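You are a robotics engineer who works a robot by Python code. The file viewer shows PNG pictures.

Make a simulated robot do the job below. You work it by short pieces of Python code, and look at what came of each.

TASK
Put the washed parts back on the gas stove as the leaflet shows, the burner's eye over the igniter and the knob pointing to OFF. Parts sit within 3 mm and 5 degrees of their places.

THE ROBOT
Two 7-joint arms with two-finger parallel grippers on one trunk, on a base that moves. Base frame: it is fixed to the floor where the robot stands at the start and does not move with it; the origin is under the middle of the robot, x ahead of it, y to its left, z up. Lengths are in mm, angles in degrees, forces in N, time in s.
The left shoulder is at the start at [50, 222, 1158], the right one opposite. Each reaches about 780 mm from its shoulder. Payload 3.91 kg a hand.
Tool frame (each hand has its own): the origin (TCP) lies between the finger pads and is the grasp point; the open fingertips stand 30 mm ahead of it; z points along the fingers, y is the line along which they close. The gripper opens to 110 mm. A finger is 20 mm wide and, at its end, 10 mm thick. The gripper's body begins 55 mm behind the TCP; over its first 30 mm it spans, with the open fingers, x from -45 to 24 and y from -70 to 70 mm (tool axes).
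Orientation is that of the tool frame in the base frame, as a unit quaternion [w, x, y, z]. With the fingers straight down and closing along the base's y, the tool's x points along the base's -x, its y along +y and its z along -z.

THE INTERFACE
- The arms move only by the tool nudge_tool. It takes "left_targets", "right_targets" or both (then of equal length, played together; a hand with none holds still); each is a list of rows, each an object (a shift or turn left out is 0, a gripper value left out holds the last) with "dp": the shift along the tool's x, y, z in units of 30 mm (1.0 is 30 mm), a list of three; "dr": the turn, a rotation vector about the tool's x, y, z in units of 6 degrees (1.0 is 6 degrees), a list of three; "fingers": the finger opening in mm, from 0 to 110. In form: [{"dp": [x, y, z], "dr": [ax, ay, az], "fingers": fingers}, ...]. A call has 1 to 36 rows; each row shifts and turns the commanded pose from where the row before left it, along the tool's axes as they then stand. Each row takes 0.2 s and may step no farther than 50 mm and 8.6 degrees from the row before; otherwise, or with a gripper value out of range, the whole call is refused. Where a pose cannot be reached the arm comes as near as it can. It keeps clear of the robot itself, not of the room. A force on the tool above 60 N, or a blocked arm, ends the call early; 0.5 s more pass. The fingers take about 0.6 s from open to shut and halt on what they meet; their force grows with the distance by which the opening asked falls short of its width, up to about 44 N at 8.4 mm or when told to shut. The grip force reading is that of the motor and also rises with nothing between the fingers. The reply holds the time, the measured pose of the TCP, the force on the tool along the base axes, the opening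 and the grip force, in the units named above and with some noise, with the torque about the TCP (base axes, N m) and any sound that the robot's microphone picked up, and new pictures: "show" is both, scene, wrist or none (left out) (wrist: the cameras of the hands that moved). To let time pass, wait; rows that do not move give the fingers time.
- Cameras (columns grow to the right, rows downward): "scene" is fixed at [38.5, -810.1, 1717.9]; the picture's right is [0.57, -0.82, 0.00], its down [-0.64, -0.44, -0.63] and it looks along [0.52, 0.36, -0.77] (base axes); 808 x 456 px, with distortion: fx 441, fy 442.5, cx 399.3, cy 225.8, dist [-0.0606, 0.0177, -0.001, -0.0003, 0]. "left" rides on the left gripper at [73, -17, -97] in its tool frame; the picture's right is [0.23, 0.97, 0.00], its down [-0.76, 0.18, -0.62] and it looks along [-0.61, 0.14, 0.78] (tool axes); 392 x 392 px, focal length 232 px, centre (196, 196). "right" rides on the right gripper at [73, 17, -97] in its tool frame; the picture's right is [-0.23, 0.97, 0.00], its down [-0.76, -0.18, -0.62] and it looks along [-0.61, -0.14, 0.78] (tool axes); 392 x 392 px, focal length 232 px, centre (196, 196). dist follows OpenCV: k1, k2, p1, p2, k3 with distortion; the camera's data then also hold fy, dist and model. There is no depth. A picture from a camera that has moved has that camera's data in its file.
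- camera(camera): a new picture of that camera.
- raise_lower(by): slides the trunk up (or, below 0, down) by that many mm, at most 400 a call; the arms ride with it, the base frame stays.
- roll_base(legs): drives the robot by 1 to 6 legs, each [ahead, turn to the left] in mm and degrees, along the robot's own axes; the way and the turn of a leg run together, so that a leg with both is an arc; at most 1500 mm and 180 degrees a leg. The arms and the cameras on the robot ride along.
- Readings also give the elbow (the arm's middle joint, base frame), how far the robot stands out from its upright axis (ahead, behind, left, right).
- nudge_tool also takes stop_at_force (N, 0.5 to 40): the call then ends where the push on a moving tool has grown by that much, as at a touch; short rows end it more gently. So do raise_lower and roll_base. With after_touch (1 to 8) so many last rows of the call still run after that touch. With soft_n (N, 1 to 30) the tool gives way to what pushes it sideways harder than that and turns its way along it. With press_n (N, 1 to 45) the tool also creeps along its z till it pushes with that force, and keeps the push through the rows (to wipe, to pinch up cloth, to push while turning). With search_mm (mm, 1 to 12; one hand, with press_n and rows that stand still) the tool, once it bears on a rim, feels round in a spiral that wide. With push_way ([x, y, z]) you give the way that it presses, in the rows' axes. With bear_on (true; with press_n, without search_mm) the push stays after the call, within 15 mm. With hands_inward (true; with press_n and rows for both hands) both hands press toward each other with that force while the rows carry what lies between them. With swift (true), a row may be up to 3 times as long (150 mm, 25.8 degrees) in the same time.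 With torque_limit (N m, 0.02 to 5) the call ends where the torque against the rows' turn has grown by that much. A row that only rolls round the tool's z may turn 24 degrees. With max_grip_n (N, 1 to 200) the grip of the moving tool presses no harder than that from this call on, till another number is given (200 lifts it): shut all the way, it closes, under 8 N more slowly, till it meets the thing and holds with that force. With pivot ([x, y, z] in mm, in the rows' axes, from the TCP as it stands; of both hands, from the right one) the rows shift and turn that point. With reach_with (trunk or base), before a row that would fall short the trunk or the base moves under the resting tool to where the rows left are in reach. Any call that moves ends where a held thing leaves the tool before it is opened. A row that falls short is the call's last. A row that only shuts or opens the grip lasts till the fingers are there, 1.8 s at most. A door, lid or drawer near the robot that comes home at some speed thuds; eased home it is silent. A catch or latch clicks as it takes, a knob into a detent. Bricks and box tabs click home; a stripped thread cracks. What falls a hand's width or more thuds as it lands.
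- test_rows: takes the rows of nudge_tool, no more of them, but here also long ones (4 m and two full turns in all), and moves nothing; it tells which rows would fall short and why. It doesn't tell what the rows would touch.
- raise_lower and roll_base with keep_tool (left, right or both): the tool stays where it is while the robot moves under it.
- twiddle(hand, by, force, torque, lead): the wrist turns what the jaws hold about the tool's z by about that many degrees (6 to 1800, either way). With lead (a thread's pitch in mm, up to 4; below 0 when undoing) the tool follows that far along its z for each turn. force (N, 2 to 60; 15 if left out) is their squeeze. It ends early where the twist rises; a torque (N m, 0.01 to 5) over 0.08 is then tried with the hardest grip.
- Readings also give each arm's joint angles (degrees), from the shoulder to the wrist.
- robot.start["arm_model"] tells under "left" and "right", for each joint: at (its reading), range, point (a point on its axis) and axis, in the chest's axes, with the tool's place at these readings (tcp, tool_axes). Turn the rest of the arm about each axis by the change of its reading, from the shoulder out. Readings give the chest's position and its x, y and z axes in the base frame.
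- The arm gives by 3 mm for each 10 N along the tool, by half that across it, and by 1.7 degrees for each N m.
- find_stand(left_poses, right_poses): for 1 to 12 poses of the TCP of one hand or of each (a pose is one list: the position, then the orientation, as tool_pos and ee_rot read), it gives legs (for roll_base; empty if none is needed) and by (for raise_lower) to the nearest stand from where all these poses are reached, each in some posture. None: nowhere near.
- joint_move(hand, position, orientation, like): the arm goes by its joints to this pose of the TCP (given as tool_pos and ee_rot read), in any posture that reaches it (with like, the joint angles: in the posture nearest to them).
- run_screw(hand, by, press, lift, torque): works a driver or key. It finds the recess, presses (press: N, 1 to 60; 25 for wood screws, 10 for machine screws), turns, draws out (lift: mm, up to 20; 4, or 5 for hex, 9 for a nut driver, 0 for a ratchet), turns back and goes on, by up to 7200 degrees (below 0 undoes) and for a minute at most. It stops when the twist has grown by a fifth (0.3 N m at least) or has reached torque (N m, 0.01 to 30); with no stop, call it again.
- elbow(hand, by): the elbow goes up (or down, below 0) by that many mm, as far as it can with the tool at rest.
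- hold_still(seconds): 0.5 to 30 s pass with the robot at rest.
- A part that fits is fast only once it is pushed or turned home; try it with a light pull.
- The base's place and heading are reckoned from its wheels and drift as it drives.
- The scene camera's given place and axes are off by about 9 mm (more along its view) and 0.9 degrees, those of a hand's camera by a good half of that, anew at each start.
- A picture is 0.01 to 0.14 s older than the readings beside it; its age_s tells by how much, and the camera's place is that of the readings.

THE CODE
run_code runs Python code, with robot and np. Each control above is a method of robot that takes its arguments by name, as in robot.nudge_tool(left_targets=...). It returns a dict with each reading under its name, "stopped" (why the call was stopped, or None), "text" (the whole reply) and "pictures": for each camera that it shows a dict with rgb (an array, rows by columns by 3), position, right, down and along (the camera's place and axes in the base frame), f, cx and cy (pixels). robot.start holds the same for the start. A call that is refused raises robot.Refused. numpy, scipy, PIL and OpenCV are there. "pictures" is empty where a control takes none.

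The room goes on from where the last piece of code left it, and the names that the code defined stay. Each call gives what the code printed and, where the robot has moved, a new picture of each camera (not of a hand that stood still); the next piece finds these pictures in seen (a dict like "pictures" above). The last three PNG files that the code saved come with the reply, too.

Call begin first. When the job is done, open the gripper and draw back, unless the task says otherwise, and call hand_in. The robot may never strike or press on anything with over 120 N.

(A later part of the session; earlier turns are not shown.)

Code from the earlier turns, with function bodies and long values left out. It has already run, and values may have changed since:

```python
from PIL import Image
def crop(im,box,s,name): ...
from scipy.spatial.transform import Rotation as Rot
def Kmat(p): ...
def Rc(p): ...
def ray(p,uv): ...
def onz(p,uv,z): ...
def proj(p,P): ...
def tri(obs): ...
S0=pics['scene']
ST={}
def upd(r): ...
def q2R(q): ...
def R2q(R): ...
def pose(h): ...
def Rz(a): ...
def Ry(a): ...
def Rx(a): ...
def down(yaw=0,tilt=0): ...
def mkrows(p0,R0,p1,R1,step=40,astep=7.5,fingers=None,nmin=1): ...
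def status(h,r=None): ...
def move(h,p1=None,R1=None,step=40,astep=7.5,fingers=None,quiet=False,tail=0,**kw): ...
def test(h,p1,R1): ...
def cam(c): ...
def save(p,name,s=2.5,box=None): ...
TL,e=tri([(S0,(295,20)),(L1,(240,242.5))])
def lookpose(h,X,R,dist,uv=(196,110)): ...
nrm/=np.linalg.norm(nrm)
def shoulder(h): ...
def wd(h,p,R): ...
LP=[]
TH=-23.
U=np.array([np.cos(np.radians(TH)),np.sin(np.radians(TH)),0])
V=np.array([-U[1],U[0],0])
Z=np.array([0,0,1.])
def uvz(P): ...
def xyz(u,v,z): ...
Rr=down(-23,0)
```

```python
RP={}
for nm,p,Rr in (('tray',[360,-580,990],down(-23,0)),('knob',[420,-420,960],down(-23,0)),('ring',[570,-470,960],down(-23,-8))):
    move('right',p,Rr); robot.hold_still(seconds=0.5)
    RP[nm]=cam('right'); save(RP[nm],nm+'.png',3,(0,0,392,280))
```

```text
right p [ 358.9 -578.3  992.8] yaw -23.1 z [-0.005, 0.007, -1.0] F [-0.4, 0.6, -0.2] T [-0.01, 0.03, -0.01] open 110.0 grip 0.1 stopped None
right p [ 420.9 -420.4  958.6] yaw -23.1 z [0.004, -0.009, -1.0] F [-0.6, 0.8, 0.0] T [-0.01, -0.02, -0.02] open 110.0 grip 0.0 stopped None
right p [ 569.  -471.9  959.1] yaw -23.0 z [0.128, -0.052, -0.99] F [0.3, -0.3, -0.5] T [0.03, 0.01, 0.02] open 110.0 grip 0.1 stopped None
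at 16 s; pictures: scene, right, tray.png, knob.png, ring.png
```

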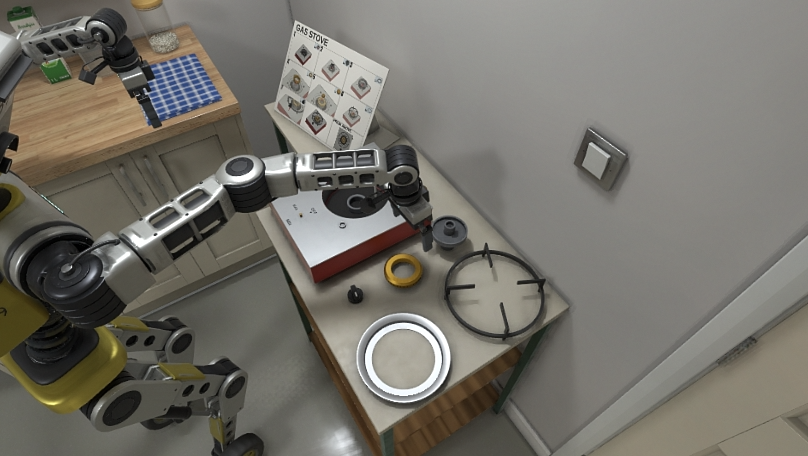

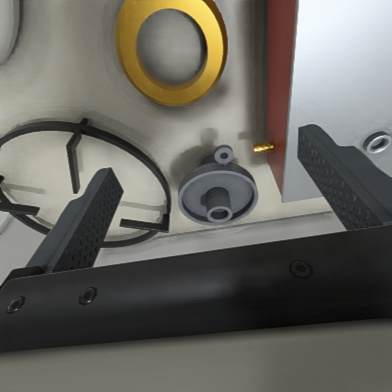

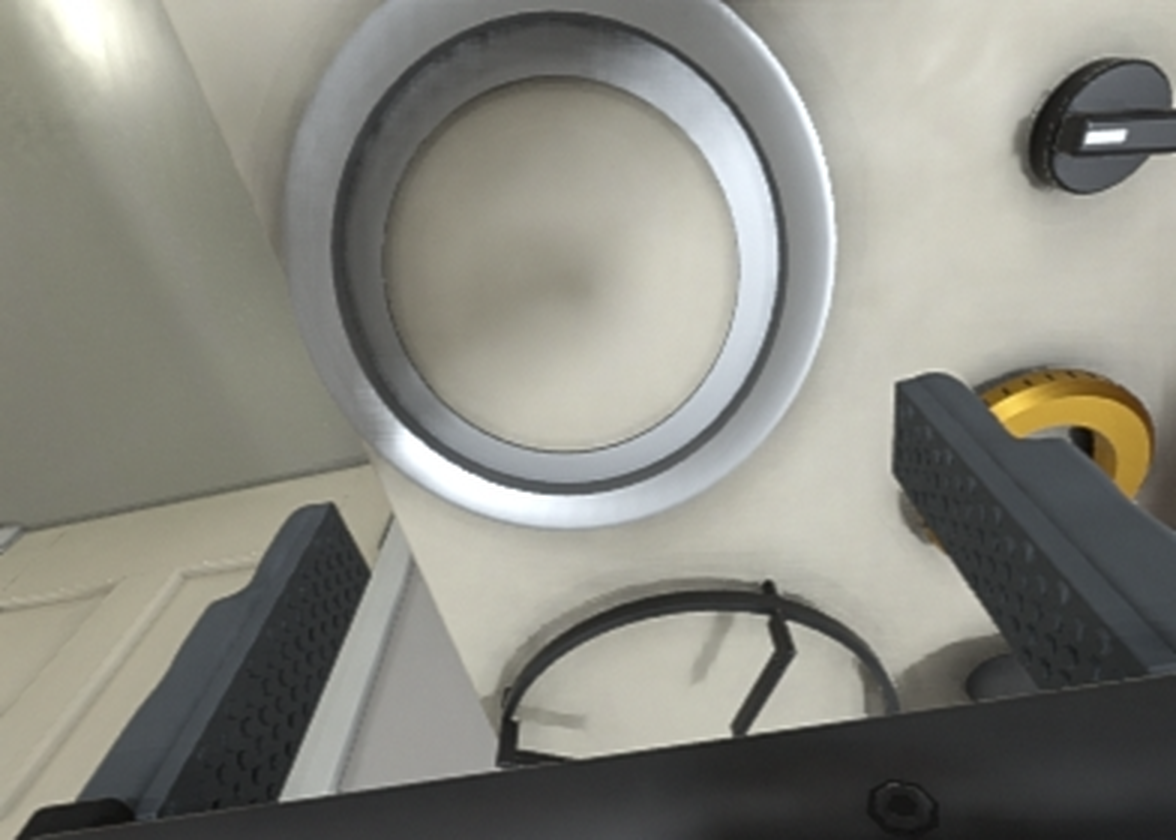

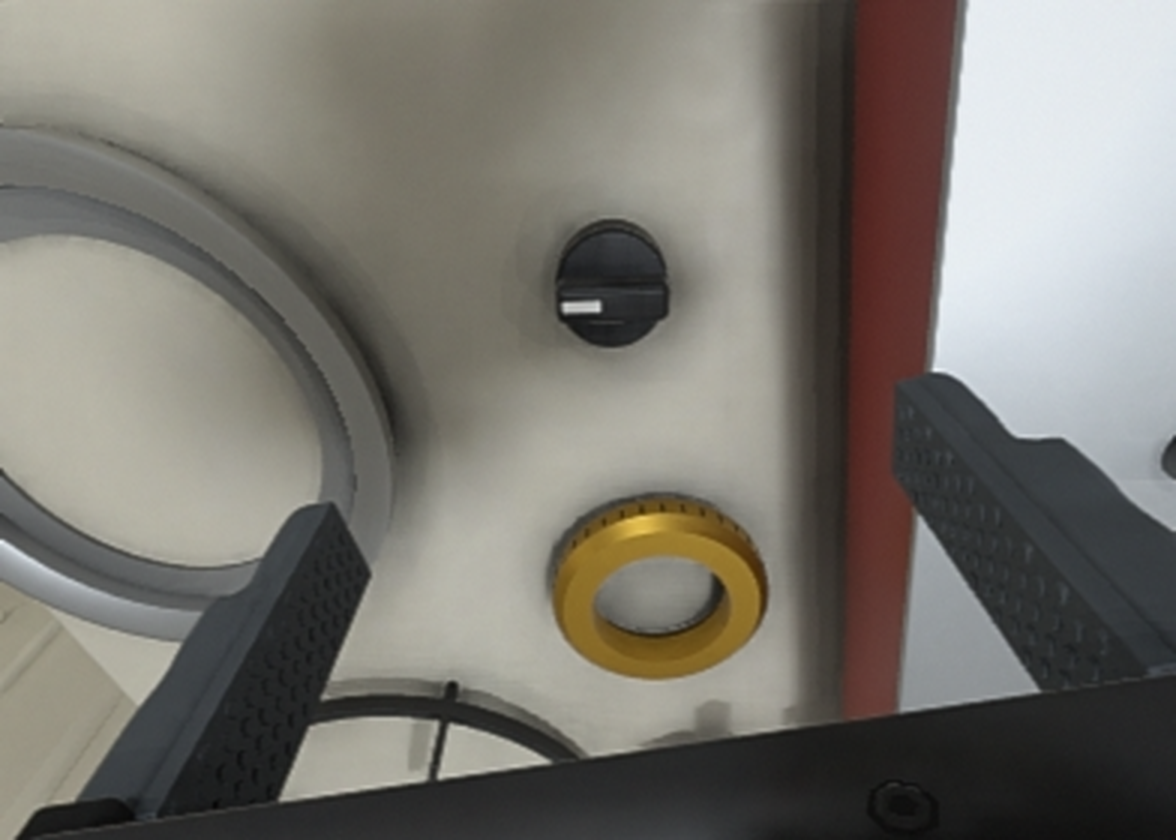

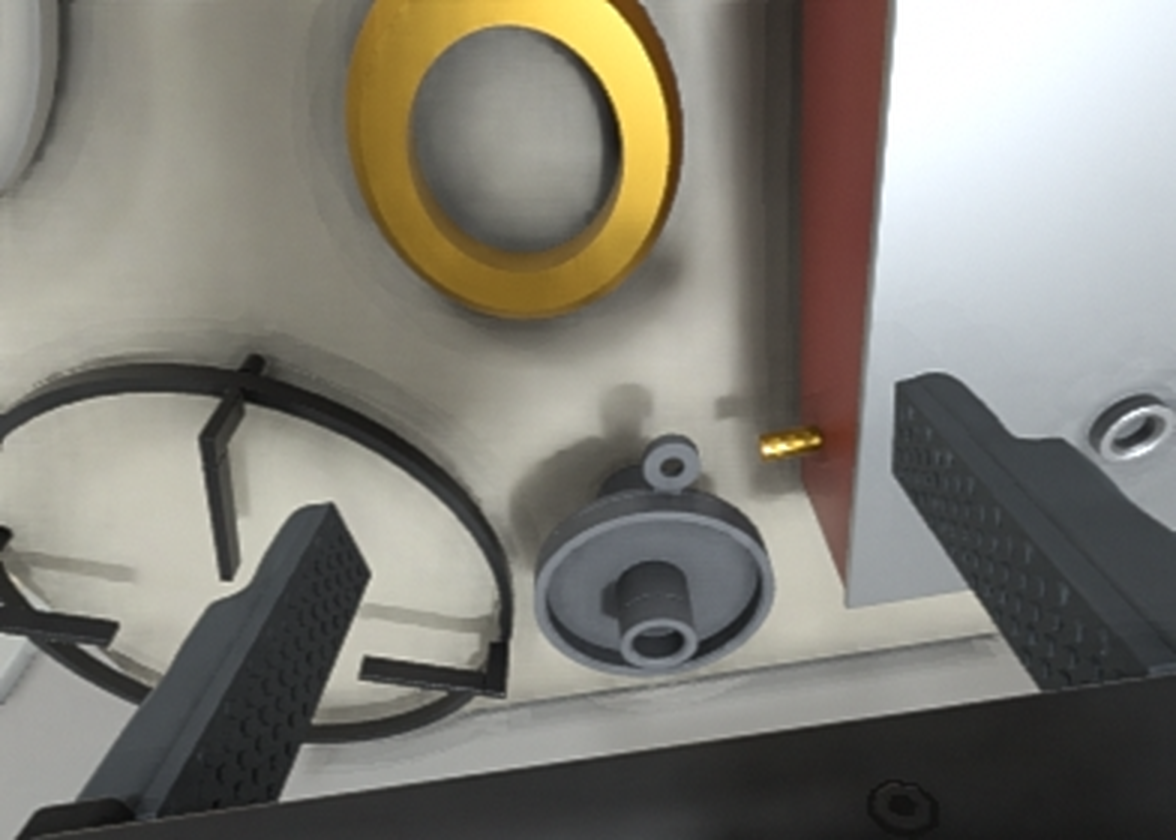

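```python
S1=seen['scene']
def P3(x,y,s=3): return ((x+0.5)/s-0.5,(y+0.5)/s-0.5)
def S4(x,y): return ((x+0.5)/4-0.5+280,(y+0.5)/4-0.5+130)
def pt(nm,obs):
    X,e=tri(obs);print(nm,X,uvz(X),e);return X
pt('burner tube top',[(S0,S4(679,378)),(RP['ring'],P3(658,645))])
pt('burner rim',[(S0,S4(678,398)),(RP['ring'],P3(655,593))])
pt('eye',[(S0,S4(588,427)),(RP['ring'],P3(672,464))])
pt('ring top',[(S0,S4(492,553)),(RP['ring'],P3(515,148)),(RP['knob'],P3(662,603))])
pt('knob mark',[(RP['tray'],P3(1105,135)),(RP['knob'],P3(582,306))])
pt('tray hole',[(S0,S4(495,916)),(RP['tray'],P3(562,263))])
pt('socket RB',[(S0,S4(474,273)),(RP['ring'],P3(1135,432))])
pt('corner RB',[(S0,S4(609,312)),(RP['ring'],P3(848,606))])
pt('grate tip1',[(S0,S4(779,622)),(RP['ring'],P3(227,579)),(RP['tray'],P3(738,733))])
pt('grate tip2',[(S0,S4(846,547)),(RP['ring'],P3(362,675))])
pt('grate tip3',[(S0,S4(886,691)),(RP['ring'],P3(112,640))])
for z in (775,800): print('cap',onz(S0,S4(567,240),z),uvz(onz(S0,S4(567,240),z)))
for uv,z in (((240,450),80),((231,382),400),((172,343),400),((170,420),80)): print(uv,onz(S0,uv,z))
for uv,z in (((264,104),765),((569,309),765),((380,433),765),((412,146),765),((239,110),900),((180,18),900),((30,186),900),((389,452),600)): print(uv,onz(S0,uv,z),uvz(onz(S0,uv,z)))
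print(ST['stands out'])
save(S1,'a.png',3,(0,200,400,456))
```

```text
burner tube top [ 681.48 -518.47  878.5 ] [ 829.89 -210.98  878.5 ] [0.6, 1.3]
burner rim [ 685.72 -517.58  850.62] [ 833.44 -208.5   850.62] [0.3, 0.5]
eye [ 638.62 -480.32  843.75] [ 775.53 -192.61  843.75] [0.2, 0.6]
ring top [ 539.36 -469.56  815.57] [ 679.96 -221.48  815.57] [2.0, 7.8, 2.1]
knob mark [ 412.45 -417.09  832.26] [ 542.63 -222.78  832.26] [0.6, 0.6]
tray hole [ 359.97 -591.54  768.28] [ 562.49 -403.86  768.28] [3.8, 7.1]
socket RB [ 686.11 -358.61  875.07] [771.69 -62.02 875.07] [1.6, 5.7]
corner RB [ 704.98 -452.54  877.65] [ 825.76 -141.11  877.65] [1.0, 2.5]
grate tip1 [ 576.36 -645.34  850.08] [ 782.7  -368.83  850.08] [1.7, 2.7, 3.3]
grate tip2 [ 648.74 -656.49  847.95] [ 853.68 -350.81  847.95] [0.6, 1.0]
grate tip3 [ 568.79 -720.    850.29] [ 804.9  -440.52  850.29] [1.0, 1.8]
cap [ 825.96 -347.87  775.  ] [896.22   2.51 775.  ]
cap [ 805.08 -360.12  800.  ] [881.79 -16.92 800.  ]
(240, 450) [  12.15 -161.95   80.  ]
(231, 382) [ 135.46 -123.78  400.  ]
(172, 343) [111.19 129.38 400.  ]
(170, 420) [-66.15 119.37  80.  ]
(264, 104) [873.64 363.57 765.  ] [662.13 676.02 765.  ]
(569, 309) [ 700.81 -858.03  765.  ] [ 980.36 -515.99  765.  ]
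(380, 433) [ 210.85 -643.83  765.  ] [ 445.65 -510.27  765.  ]
(412, 146) [ 983.62 -210.65  765.  ] [987.74 190.43 765.  ]
(239, 110) [689.73 239.8  900.  ] [541.2  490.24 900.  ]
(180, 18) [980.39 916.53 900.  ] [ 544.34 1226.74  900.  ]
(30, 186) [140.75 465.08 900.  ] [-52.16 483.11 900.  ]
(389, 452) [ 218.4  -657.22  600.  ] [ 457.83 -519.64  600.  ]
[609.0, 293.0, 487.0, 541.0]
at 16 s; pictures: a.png
```

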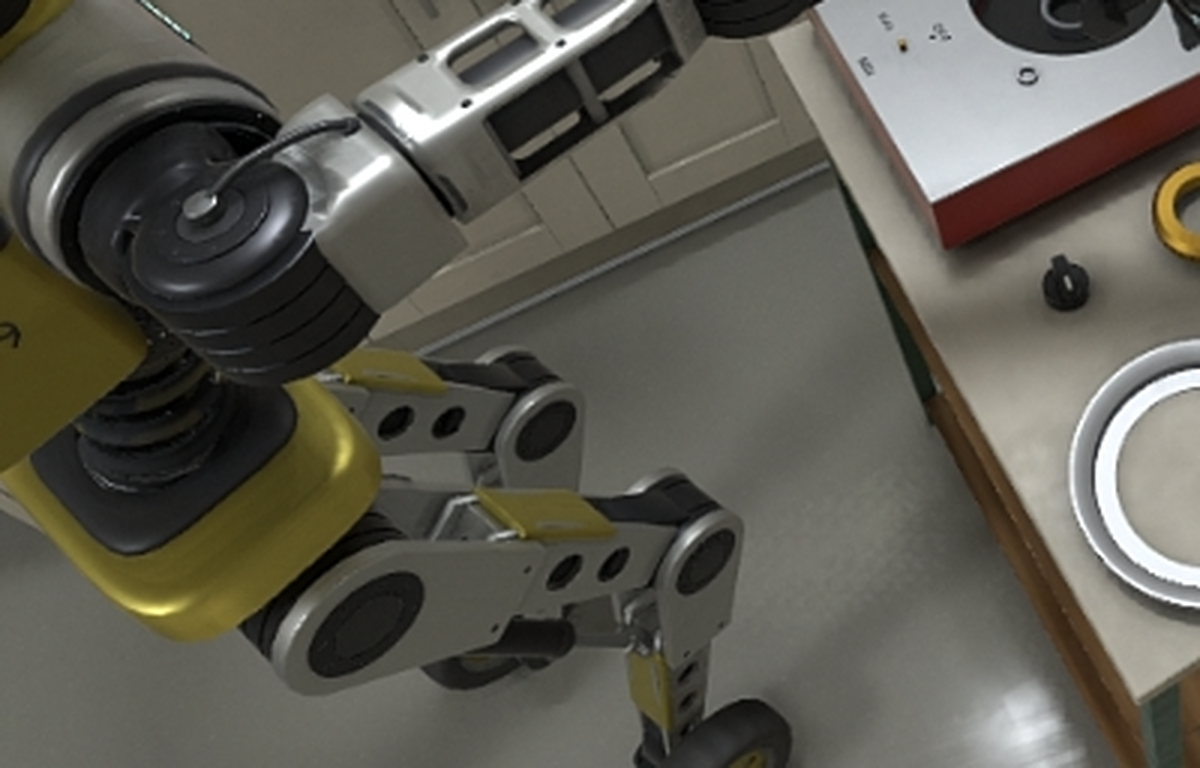

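```python
def PL(p,R): return [float(x) for x in p]+R2q(R)
poses=[PL(xyz(830,-210,880),down(-23)),PL(xyz(885,-10,820),down(-23)),PL(xyz(680,0,900),down(-23)),PL(xyz(680,0,1020),down(-23)),PL(xyz(562,-404,820),down(-23)),PL(xyz(810,-390,860),down(-23)),PL(xyz(520,0,920),down(-23))]
r=robot.find_stand(right_poses=poses);print(r['text'])
r=robot.find_stand(right_poses=poses[:1]+poses[2:]);print(r['text'])
r=robot.find_stand(left_poses=poses[1:4]);print(r['text'])
r=robot.find_stand(right_poses=poses[1:4]);print(r['text'])
print(ST['chest position'],ST['right_joint angles'],ST['right_elbow'])
```

```text
legs: [[0.0, -63.4], [167.7, 0.0], [0.0, 123.4]]
by: -200.0
legs: [[0.0, -63.4], [167.7, 0.0], [0.0, 93.4]]
by: -100.0
legs: [[150.0, 0.0], [0.0, -90.0]]
by: -100.0
legs: [[150.0, 0.0], [0.0, 30.0]]
by: -100.0
[-0.8, -1.8, 1155.8] [88.6, 2.1, 89.0, 48.3, 95.4, 82.9, 152.3] [346.3, -255.6, 1149.3]
at 16 s; pictures: scene
```

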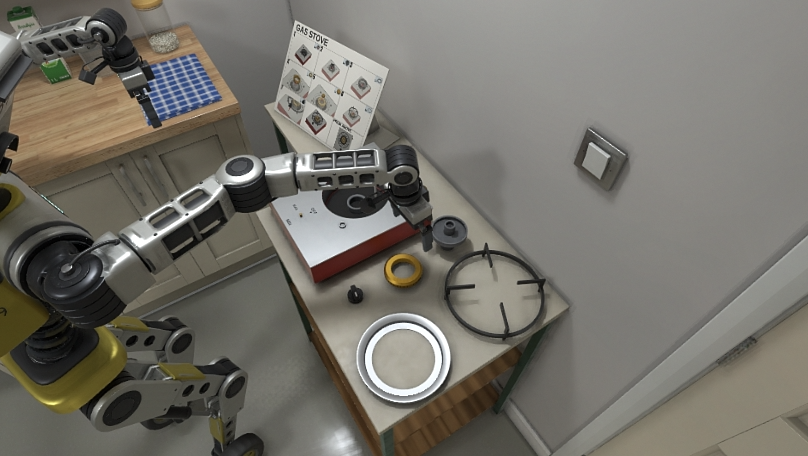

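```python
move('right',[520,-470,1080],down(-10,0))
move('right',[330,-470,1100],down(0,0))
move('left',[330,120,1100],down(-20,0))
print(ST['stands out'],ST['right_joint angles'],ST['left_joint angles'],ST['left_elbow'],ST['right_elbow'])
r=upd(robot.roll_base(legs=[[0,-49.5],[134,0],[0,84.5]]));print(r['text'])
```

```text
right p [ 520.7 -466.4 1080.8] yaw -9.9 z [-0.0, -0.002, -1.0] F [-0.1, -0.4, 0.2] T [0.0, -0.01, -0.01] open 110.0 grip 0.0 stopped None
right p [ 329.8 -472.8 1097.3] yaw 0.0 z [0.008, 0.004, -1.0] F [0.3, 0.5, -0.2] T [-0.02, 0.0, -0.02] open 110.0 grip 0.0 stopped None
left p [ 328.7  119.  1100.6] yaw -19.8 z [0.002, 0.002, -1.0] F [-0.4, -0.3, 0.6] T [-0.01, 0.01, -0.01] open 110.0 grip 0.2 stopped None
[397.0, 293.0, 460.0, 544.0] [102.8, -9.6, 77.9, 102.6, 74.4, 101.1, 84.3] [110.3, 40.3, -84.4, 120.4, -67.0, 98.0, -117.3] [273.9, 401.7, 1245.8] [336.5, -191.4, 1226.1]
time_s: 26.7
left_tool_pos: [304.2, 177.1, 1101.9]
left_ee_rot: [-0.001, -0.114, 0.993, 0.0]
left_ft_force: [0.1, 0.1, -0.5]
left_ft_torque: [0.0, -0.02, 0.0]
left_opening: 110.0
left_grip_force: 0.1
left_joint angles: [110.1, 40.2, -84.3, 120.1, -67.1, 98.0, -117.5]
left_elbow: [106.1, 379.6, 1243.4]
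right_tool_pos: [623.6, -323.0, 1097.7]
right_ee_rot: [0.0, -0.281, 0.96, 0.001]
right_ft_force: [-0.8, 0.1, 0.7]
right_ft_torque: [0.04, -0.01, 0.01]
right_opening: 110.0
right_grip_force: 0.1
right_joint angles: [102.7, -9.6, 77.8, 102.7, 74.3, 101.1, 84.2]
right_elbow: [476.6, -81.5, 1229.4]
trunk travel left (down, up): [-401.0, 81.0]
robot x, y, heading: [90.0, -108.4, 32.7]
stands out: [397.0, 293.0, 460.0, 544.0]
chest position: [91.4, -103.5, 1158.4]
chest axes: [[0.8401, 0.5424, 0.0], [-0.5424, 0.8401, 0.0003], [0.0002, -0.0003, 1.0]]
at 27 s; pictures: scene, right, left
```

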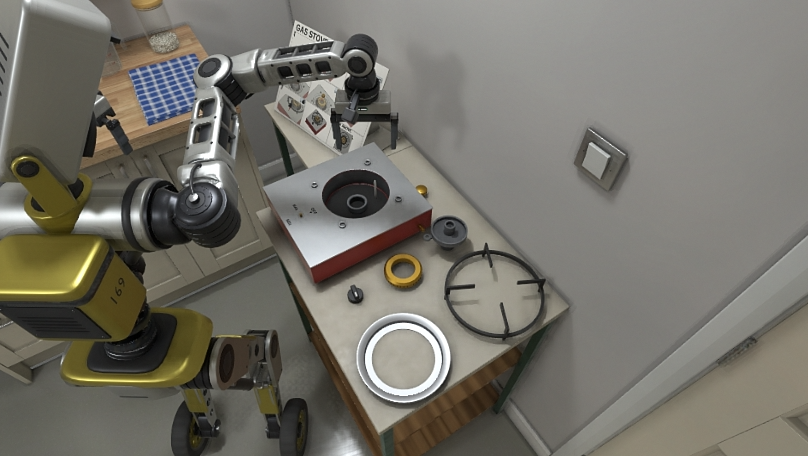

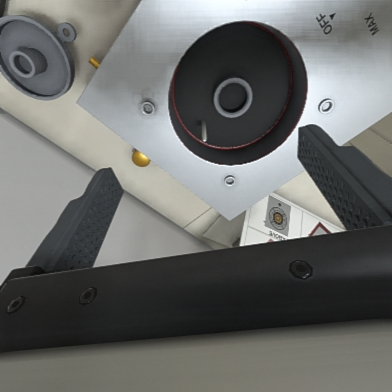

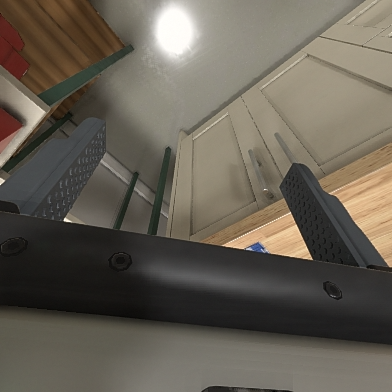

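```python
def shot(h='right',wait=0.5):
    if wait: upd(robot.hold_still(seconds=wait))
    r=robot.camera(camera=h); c=r['pictures'][h]
    if h+'_tool_pos' in r: upd(r)
    c['tp'],c['tR']=pose(h); return c
c=shot(); print(robot.camera(camera='right').keys())
print(c['tR'].T@(c['position']-c['tp']),c['tR'].T@Rc(c))
CAL=[]
SC=xyz(680,0,875)
for yaw in (-20,30,80,130,180,230):
    R=down(yaw,0); p=lookpose('right',SC,R,270,(205,105))
    print(yaw,p,wd('right',p,R))
```

```text
dict_keys(['stopped', 'text', 'taken', 'pictures'])
[ 73.91  18.57 -97.81] [[-0.23 -0.76 -0.61]
 [ 0.97 -0.18 -0.14]
 [-0.   -0.62  0.78]]
-20 [ 616.41 -271.85 1033.9 ] 368.6282937779885
30 [ 624.53 -276.95 1033.9 ] 376.7763839523048
80 [ 633.66 -274.01 1033.9 ] 385.6645477866611
130 [ 637.27 -265.13 1033.9 ] 389.0700147393051
180 [ 632.79 -256.65 1033.9 ] 384.6954014731475
230 [ 623.42 -254.64 1033.9 ] 375.500524588816
at 27 s; pictures: scene
```

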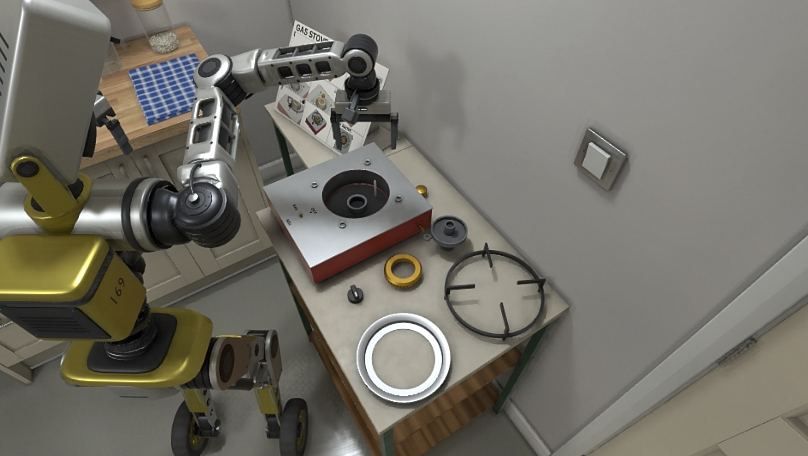

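```python
for yaw,p in ((-20,[616,-272,1040]),(30,[610,-280,1040]),(80,[635,-280,1040]),(130,[640,-265,1040]),(180,[635,-257,1040]),(230,[623,-255,1040])):
    move('right',p,down(yaw,0)); c=shot(); CAL.append(c); print(ST['right_joint angles'])
def sheet(cs,name,s=2,h=280,cols=2):
    ims=[Image.fromarray(c['rgb'][:h]).resize((int(392*s),int(h*s)),Image.LANCZOS) for c in cs]
    W,H=ims[0].size; out=Image.new('RGB',(W*cols,H*((len(ims)+cols-1)//cols)))
    for i,I in enumerate(ims): out.paste(I,((i%cols)*W,(i//cols)*H))
    out.save(name)
sheet(CAL[:2],'a.png',3,cols=1);sheet(CAL[2:4],'b.png',3,cols=1);sheet(CAL[4:],'c.png',3,cols=1)
```

```text
right p [ 613.3 -271.8 1042. ] yaw -20.0 z [-0.001, -0.004, -1.0] F [0.6, -0.3, -0.4] T [0.0, 0.01, -0.02] open 110.0 grip 0.0 stopped None
[92.5, -19.4, 78.5, 110.2, 83.4, 100.7, 141.0]
right p [ 612.1 -279.8 1039.5] yaw 30.0 z [0.003, 0.003, -1.0] F [0.8, -0.6, -0.4] T [0.0, -0.02, 0.02] open 110.0 grip 0.0 stopped None
[93.8, -18.5, 81.0, 110.9, 83.2, 98.3, 89.9]
right p [ 634.8 -281.4 1038.9] yaw 80.6 z [-0.007, 0.005, -1.0] F [0.8, 0.4, -0.5] T [0.01, 0.01, 0.01] open 110.0 grip 0.1 stopped None
[95.2, -15.9, 82.9, 104.8, 82.7, 97.3, 42.8]
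right p [ 638.9 -264.4 1040.7] yaw 129.8 z [0.008, -0.002, -1.0] F [-0.2, -0.3, 0.4] T [0.0, 0.01, -0.02] open 110.0 grip 0.2 stopped None
[97.8, -18.5, 85.3, 104.0, 81.2, 94.8, -3.1]
right p [ 635.4 -254.7 1038.7] yaw -179.4 z [-0.002, -0.004, -1.0] F [0.3, 0.7, -0.3] T [-0.02, 0.05, 0.0] open 110.0 grip 0.1 stopped None
[100.1, -20.0, 88.3, 104.8, 79.3, 92.5, -52.6]
right p [ 622.2 -255.5 1040.7] yaw -129.8 z [-0.002, 0.004, -1.0] F [0.3, -0.4, -0.1] T [-0.02, 0.06, -0.01] open 110.0 grip 0.1 stopped None
[102.8, -21.6, 90.6, 107.9, 77.4, 90.4, -103.3]
at 41 s; pictures: scene, right, a.png, b.png, c.png
```

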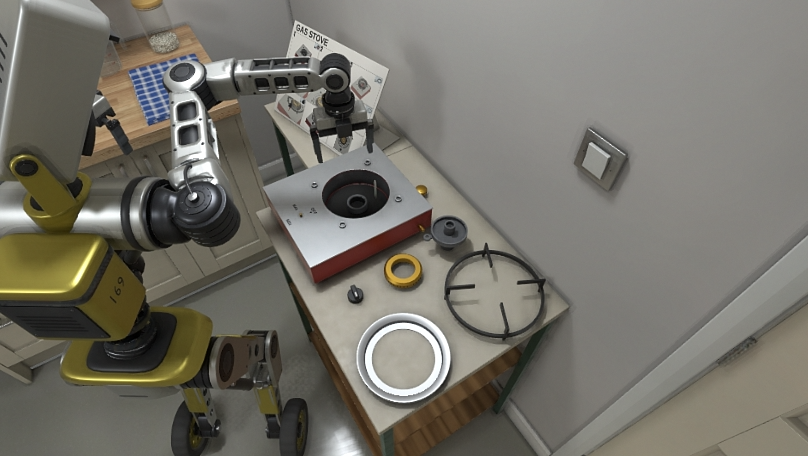

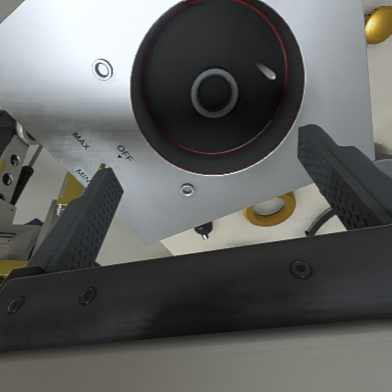

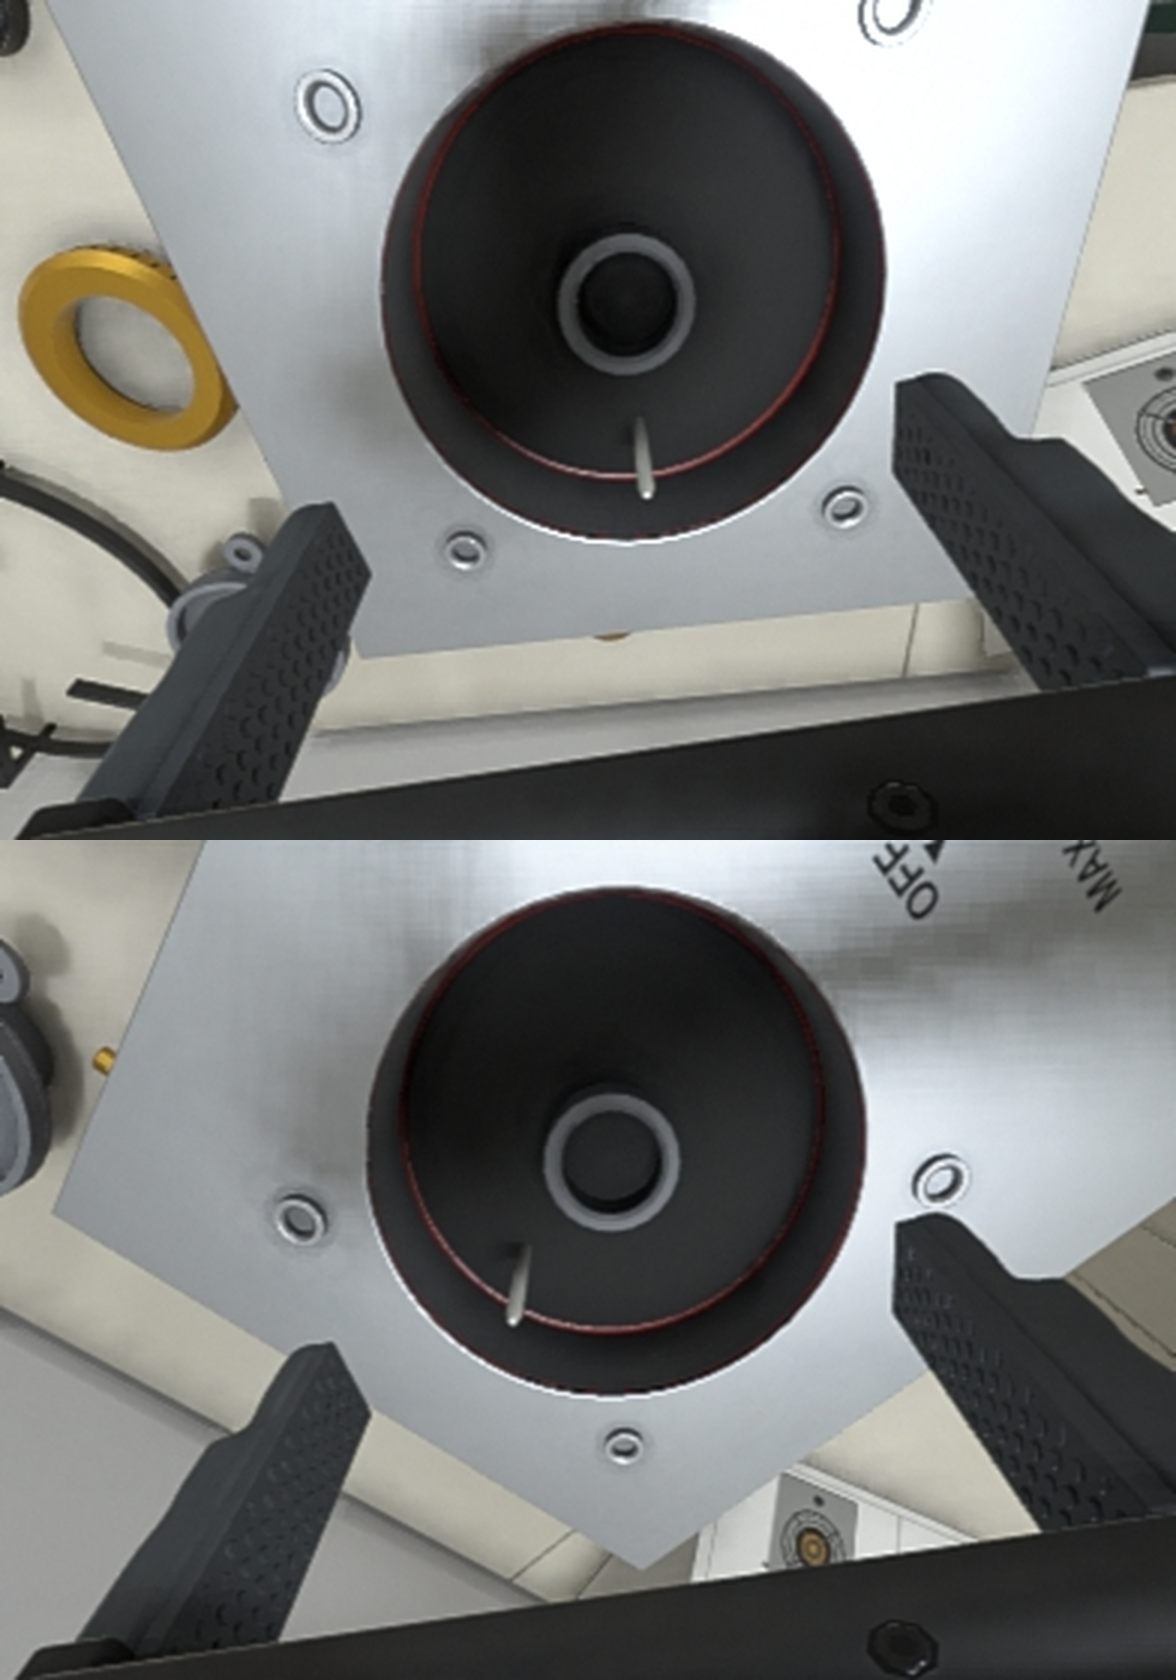

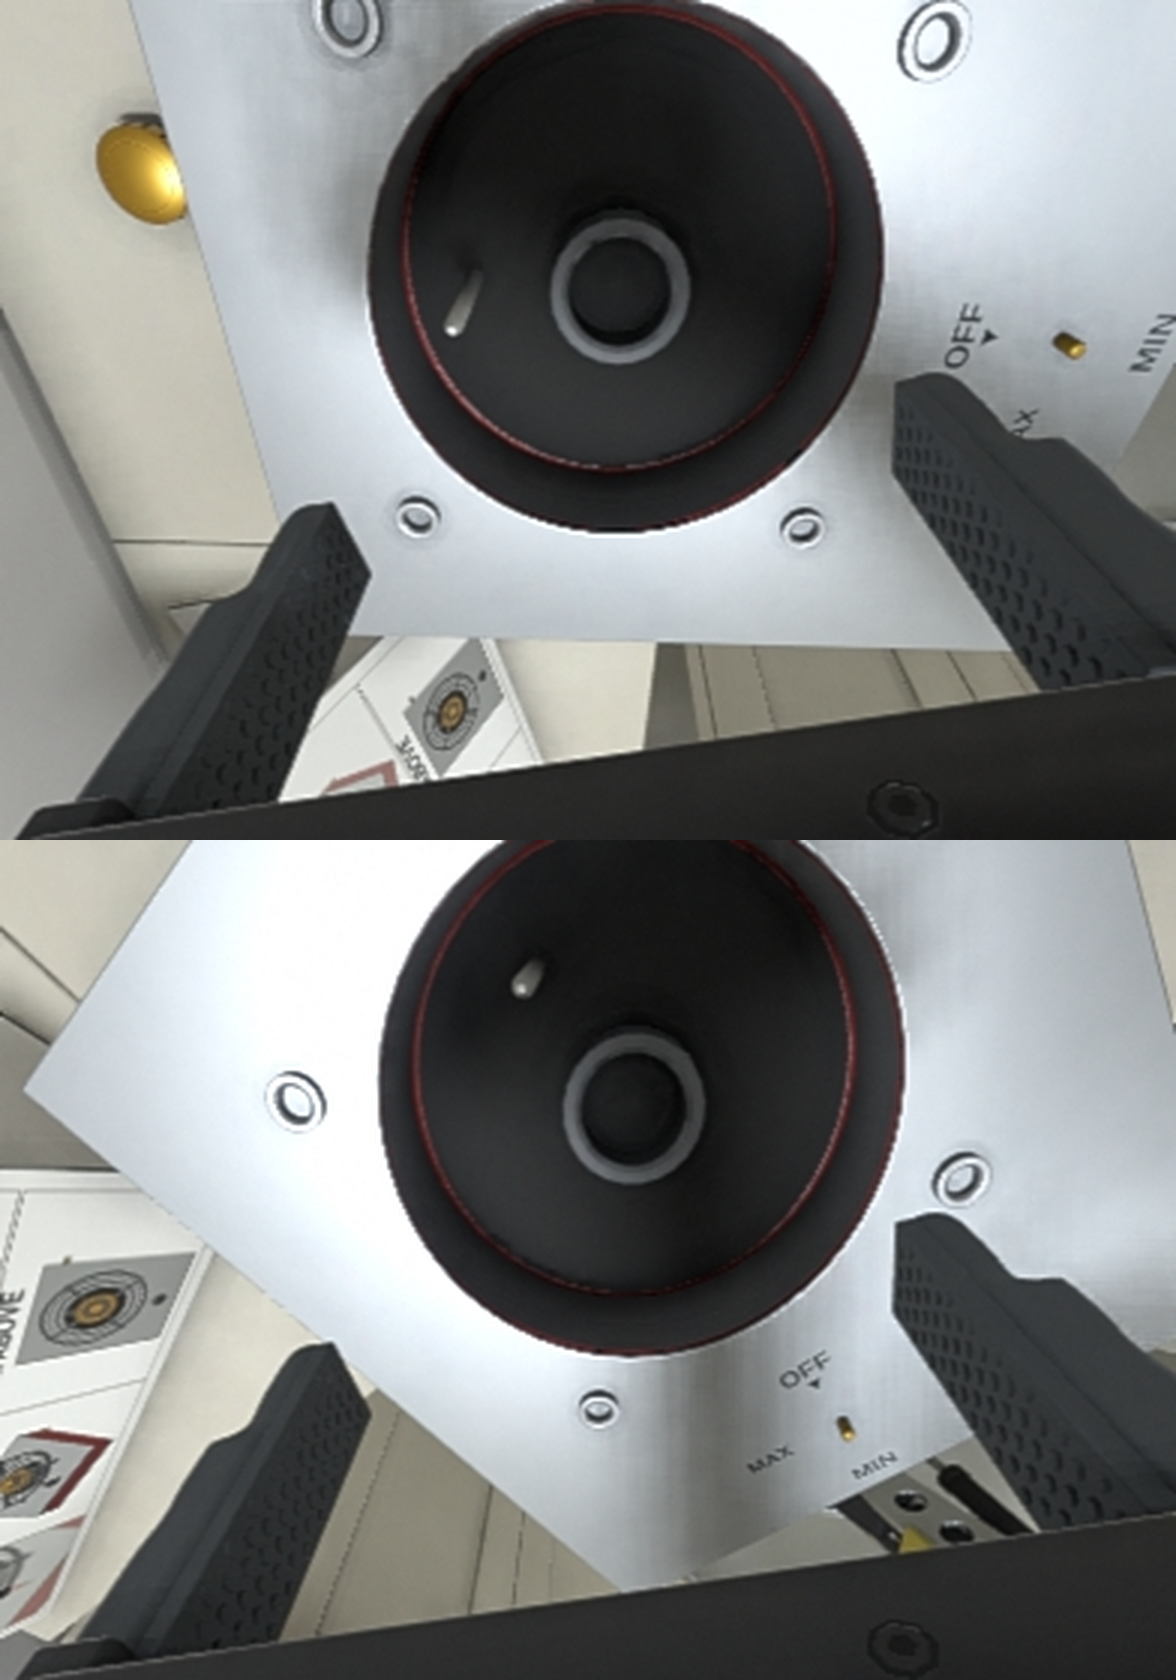

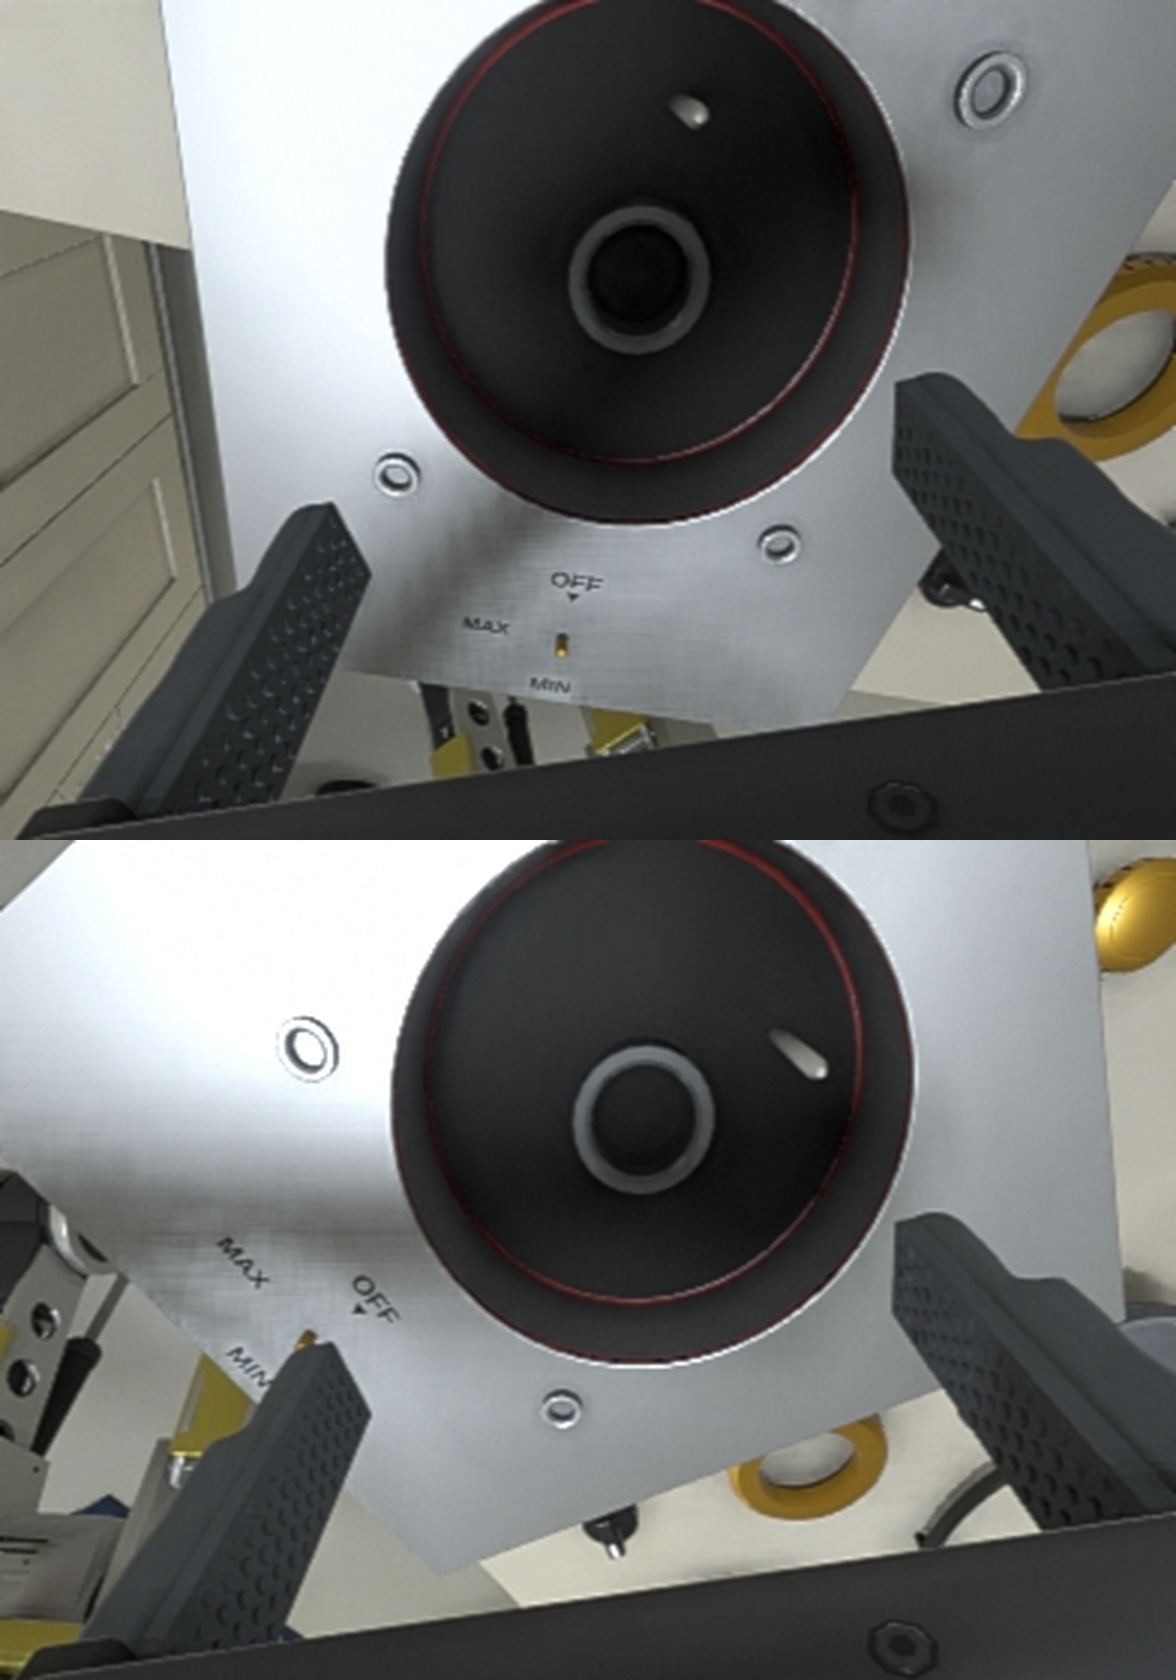

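```python
from scipy.optimize import least_squares
from scipy.ndimage import map_coordinates, gaussian_filter
OBS=[{'FR':(328,105),'BR':(465,552),'BL':(844,508),'ign':(647,493),'cBR':(360,658)},
{'BR':(301,380),'BL':(624,607),'FL':(940,341),'ign':(514,481),'cBR':(54,372),'cBL':(640,729)},
{'BR':(347,17),'BL':(417,517),'FL':(802,528),'FR':(934,40),'ign':(453,329),'stem':(1076,350),'tri':(989,337)},
{'BL':(295,261),'FL':(599,570),'FR':(961,340),'ign':(522,148),'cBL':(25,248),'stem':(849,595),'tri':(815,543)},
{'FL':(397,475),'FR':(779,545),'BR':(990,90),'ign':(700,118),'stem':(561,653),'tri':(572,597)},
{'FL':(308,209),'FR':(561,570),'ign':(819,231),'tri':(359,470)}]
CEN=[(626,304),(612,322),(621,291),(634,268),(639,279),(643,279)]
for o,c in zip(OBS,CEN): o['cen']=c
names=sorted({k for o in OBS for k in o})
def fix(c,x):
    C=Rc(c); d=dict(c); d['position']=np.array(c['position'])+C@x[:3]
    C2=C@Rot.from_rotvec(np.radians(x[3:6])).as_matrix()
    d['right'],d['down'],d['along']=C2.T
    return d
X0={n:tri([(c,P3(*o[n])) for c,o in zip(CAL,OBS) if n in o]) for n in names}
for n in names: print(n,uvz(X0[n][0]),X0[n][1])
def res(x):
    r=[]
    for c,o in zip(CAL,OBS):
        d=fix(c,x)
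        for n,uv in o.items():
            i=names.index(n); r+=list((proj(d,x[6+3*i:9+3*i])[0]-P3(*uv))/0.5)
    r+=list(x[:3]/4)+list(x[3:6]/0.5)
    return np.array(r)
s=least_squares(res,np.r_[np.zeros(6),np.concatenate([X0[n][0] for n in names])])
print(s.x[:6],np.sqrt(np.mean(s.fun[:-6]**2))*0.5, np.sqrt(np.diag(np.linalg.inv(s.jac.T@s.jac)))[:9])
for i,n in enumerate(names): print(n,uvz(s.x[6+3*i:9+3*i]))
CX=s.x[:6].copy()
tt=np.array([c['tR'].T@(c['position']-c['tp']) for c in CAL]);print(tt)
d=fix(CAL[0],CX)
for sy in(-1,1):
    for sx in(-1,1): 
        P=d['tp']+d['tR']@np.array([sx*10,sy*55,30]);print(sx,sy,(proj(d,P)[0]+.5)*3-.5,(proj(CAL[0],P)[0]+.5)*3-.5)
```

```text
BL [766.82  79.17 885.6 ] [4.3, 1.7, 3.0, 4.4]
BR [762.75 -86.69 886.44] [3.9, 3.1, 5.9, 9.8]
FL [603.18  80.19 886.97] [5.0, 3.4, 1.4, 3.3, 5.3]
FR [598.64 -83.83 886.9 ] [8.5, 6.4, 2.8, 3.4, 2.9]
cBL [828.47 144.35 884.29] [1.9, 3.1]
cBR [ 825.13 -158.6   876.83] [1.1, 1.5]
cen [683.24  -3.07 842.93] [5.8, 3.9, 4.9, 3.3, 5.3, 4.8]
ign [742.43  -4.54 895.23] [5.5, 3.8, 5.1, 4.0, 7.4, 5.3]
stem [524.11  -1.37 895.95] [3.2, 0.1, 2.3]
tri [551.88  -1.98 884.67] [5.0, 1.1, 1.6, 3.7]
[-4.37  0.86 -3.83  0.05 -0.42  0.25] 0.5431088585540945 [1.19 2.77 3.35 0.16 0.32 0.39 2.43 1.25 6.28]
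BL [773.59  79.86 881.33]
BR [766.68 -91.29 881.33]
FL [602.95  85.46 882.59]
FR [594.84 -84.75 880.33]
cBL [836.66 146.16 882.97]
cBR [ 824.51 -165.91  879.84]
cen [684.37  -2.54 835.59]
ign [745.51  -4.8  890.02]
stem [518.5    4.17 887.8 ]
tri [546.93   2.58 878.14]
[[ 74.08  18.73 -98.29]
 [ 74.07  16.7  -97.11]
 [ 71.91  19.47 -98.22]
 [ 71.65  15.37 -97.35]
 [ 72.8   17.73 -98.51]
 [ 72.92  16.04 -96.74]]
-1 -1 [388.65 575.3 ] [359.46 577.2 ]
1 -1 [351.74 505.26] [319.79 505.27]
-1 1 [864.41 480.46] [845.3  482.65]
1 1 [865.03 393.97] [845.11 394.04]
at 41 s; pictures: none, as the robot has not moved
```

```python
A=[];B=[]
for i in range(8):
    r=upd(robot.hold_still(seconds=0.5)); c=cam('right')
    A.append(list(r['right_tool_pos'])+list(Rot.from_matrix(down(230).T@q2R(r['right_ee_rot'])).as_rotvec(degrees=True))+list(r['chest position']))
    B.append(list(c['position'])+list(c['along']*57.3))
print(np.array(A));print(np.array(B))
move('right',[560,-330,1040],down(140,0))
FP=[]
for o in (110,70,35,0):
    upd(robot.nudge_tool(right_targets=[{'fingers':o}])); c=shot(); c['open']=ST['right_opening'];FP.append(c);print(c['open'])
sheet(FP[:2],'a.png',3,cols=1);sheet(FP[2:],'b.png',3,cols=1)
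```

```text
[[ 622.3  -255.5  1040.5     0.21    0.1     0.1    90.6  -103.2  1160.1 ]
 [ 622.3  -255.5  1040.5     0.21    0.1     0.1    90.6  -103.2  1160.1 ]
 [ 622.3  -255.5  1040.5     0.21    0.1     0.1    90.6  -103.2  1160.1 ]
 [ 622.3  -255.5  1040.5     0.21    0.1     0.1    90.6  -103.2  1160.1 ]
 [ 622.3  -255.4  1040.5     0.21    0.1     0.1    90.6  -103.2  1160.1 ]
 [ 622.3  -255.4  1040.5     0.21    0.1     0.1    90.6  -103.2  1160.1 ]
 [ 622.3  -255.5  1040.5     0.21    0.1     0.1    90.6  -103.2  1160.1 ]
 [ 622.3  -255.5  1040.5     0.21    0.1     0.1    90.6  -103.2  1160.1 ]]
[[ 681.8  -210.4  1137.3   -28.79  -21.33  -44.72]
 [ 681.8  -210.4  1137.3   -28.79  -21.32  -44.72]
 [ 681.8  -210.4  1137.3   -28.79  -21.32  -44.72]
 [ 681.8  -210.4  1137.3   -28.79  -21.32  -44.72]
 [ 681.8  -210.4  1137.3   -28.79  -21.32  -44.72]
 [ 681.8  -210.4  1137.3   -28.79  -21.32  -44.72]
 [ 681.8  -210.4  1137.3   -28.79  -21.32  -44.72]
 [ 681.8  -210.4  1137.3   -28.79  -21.32  -44.72]]
right p [ 560.6 -330.7 1039.9] yaw 140.1 z [0.004, 0.005, -1.0] F [0.7, 0.5, 0.0] T [-0.03, -0.01, 0.0] open 110.0 grip 0.0 stopped None
110.0
70.0
35.1
0.0
at 52 s; pictures: scene, right, a.png, b.png
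```

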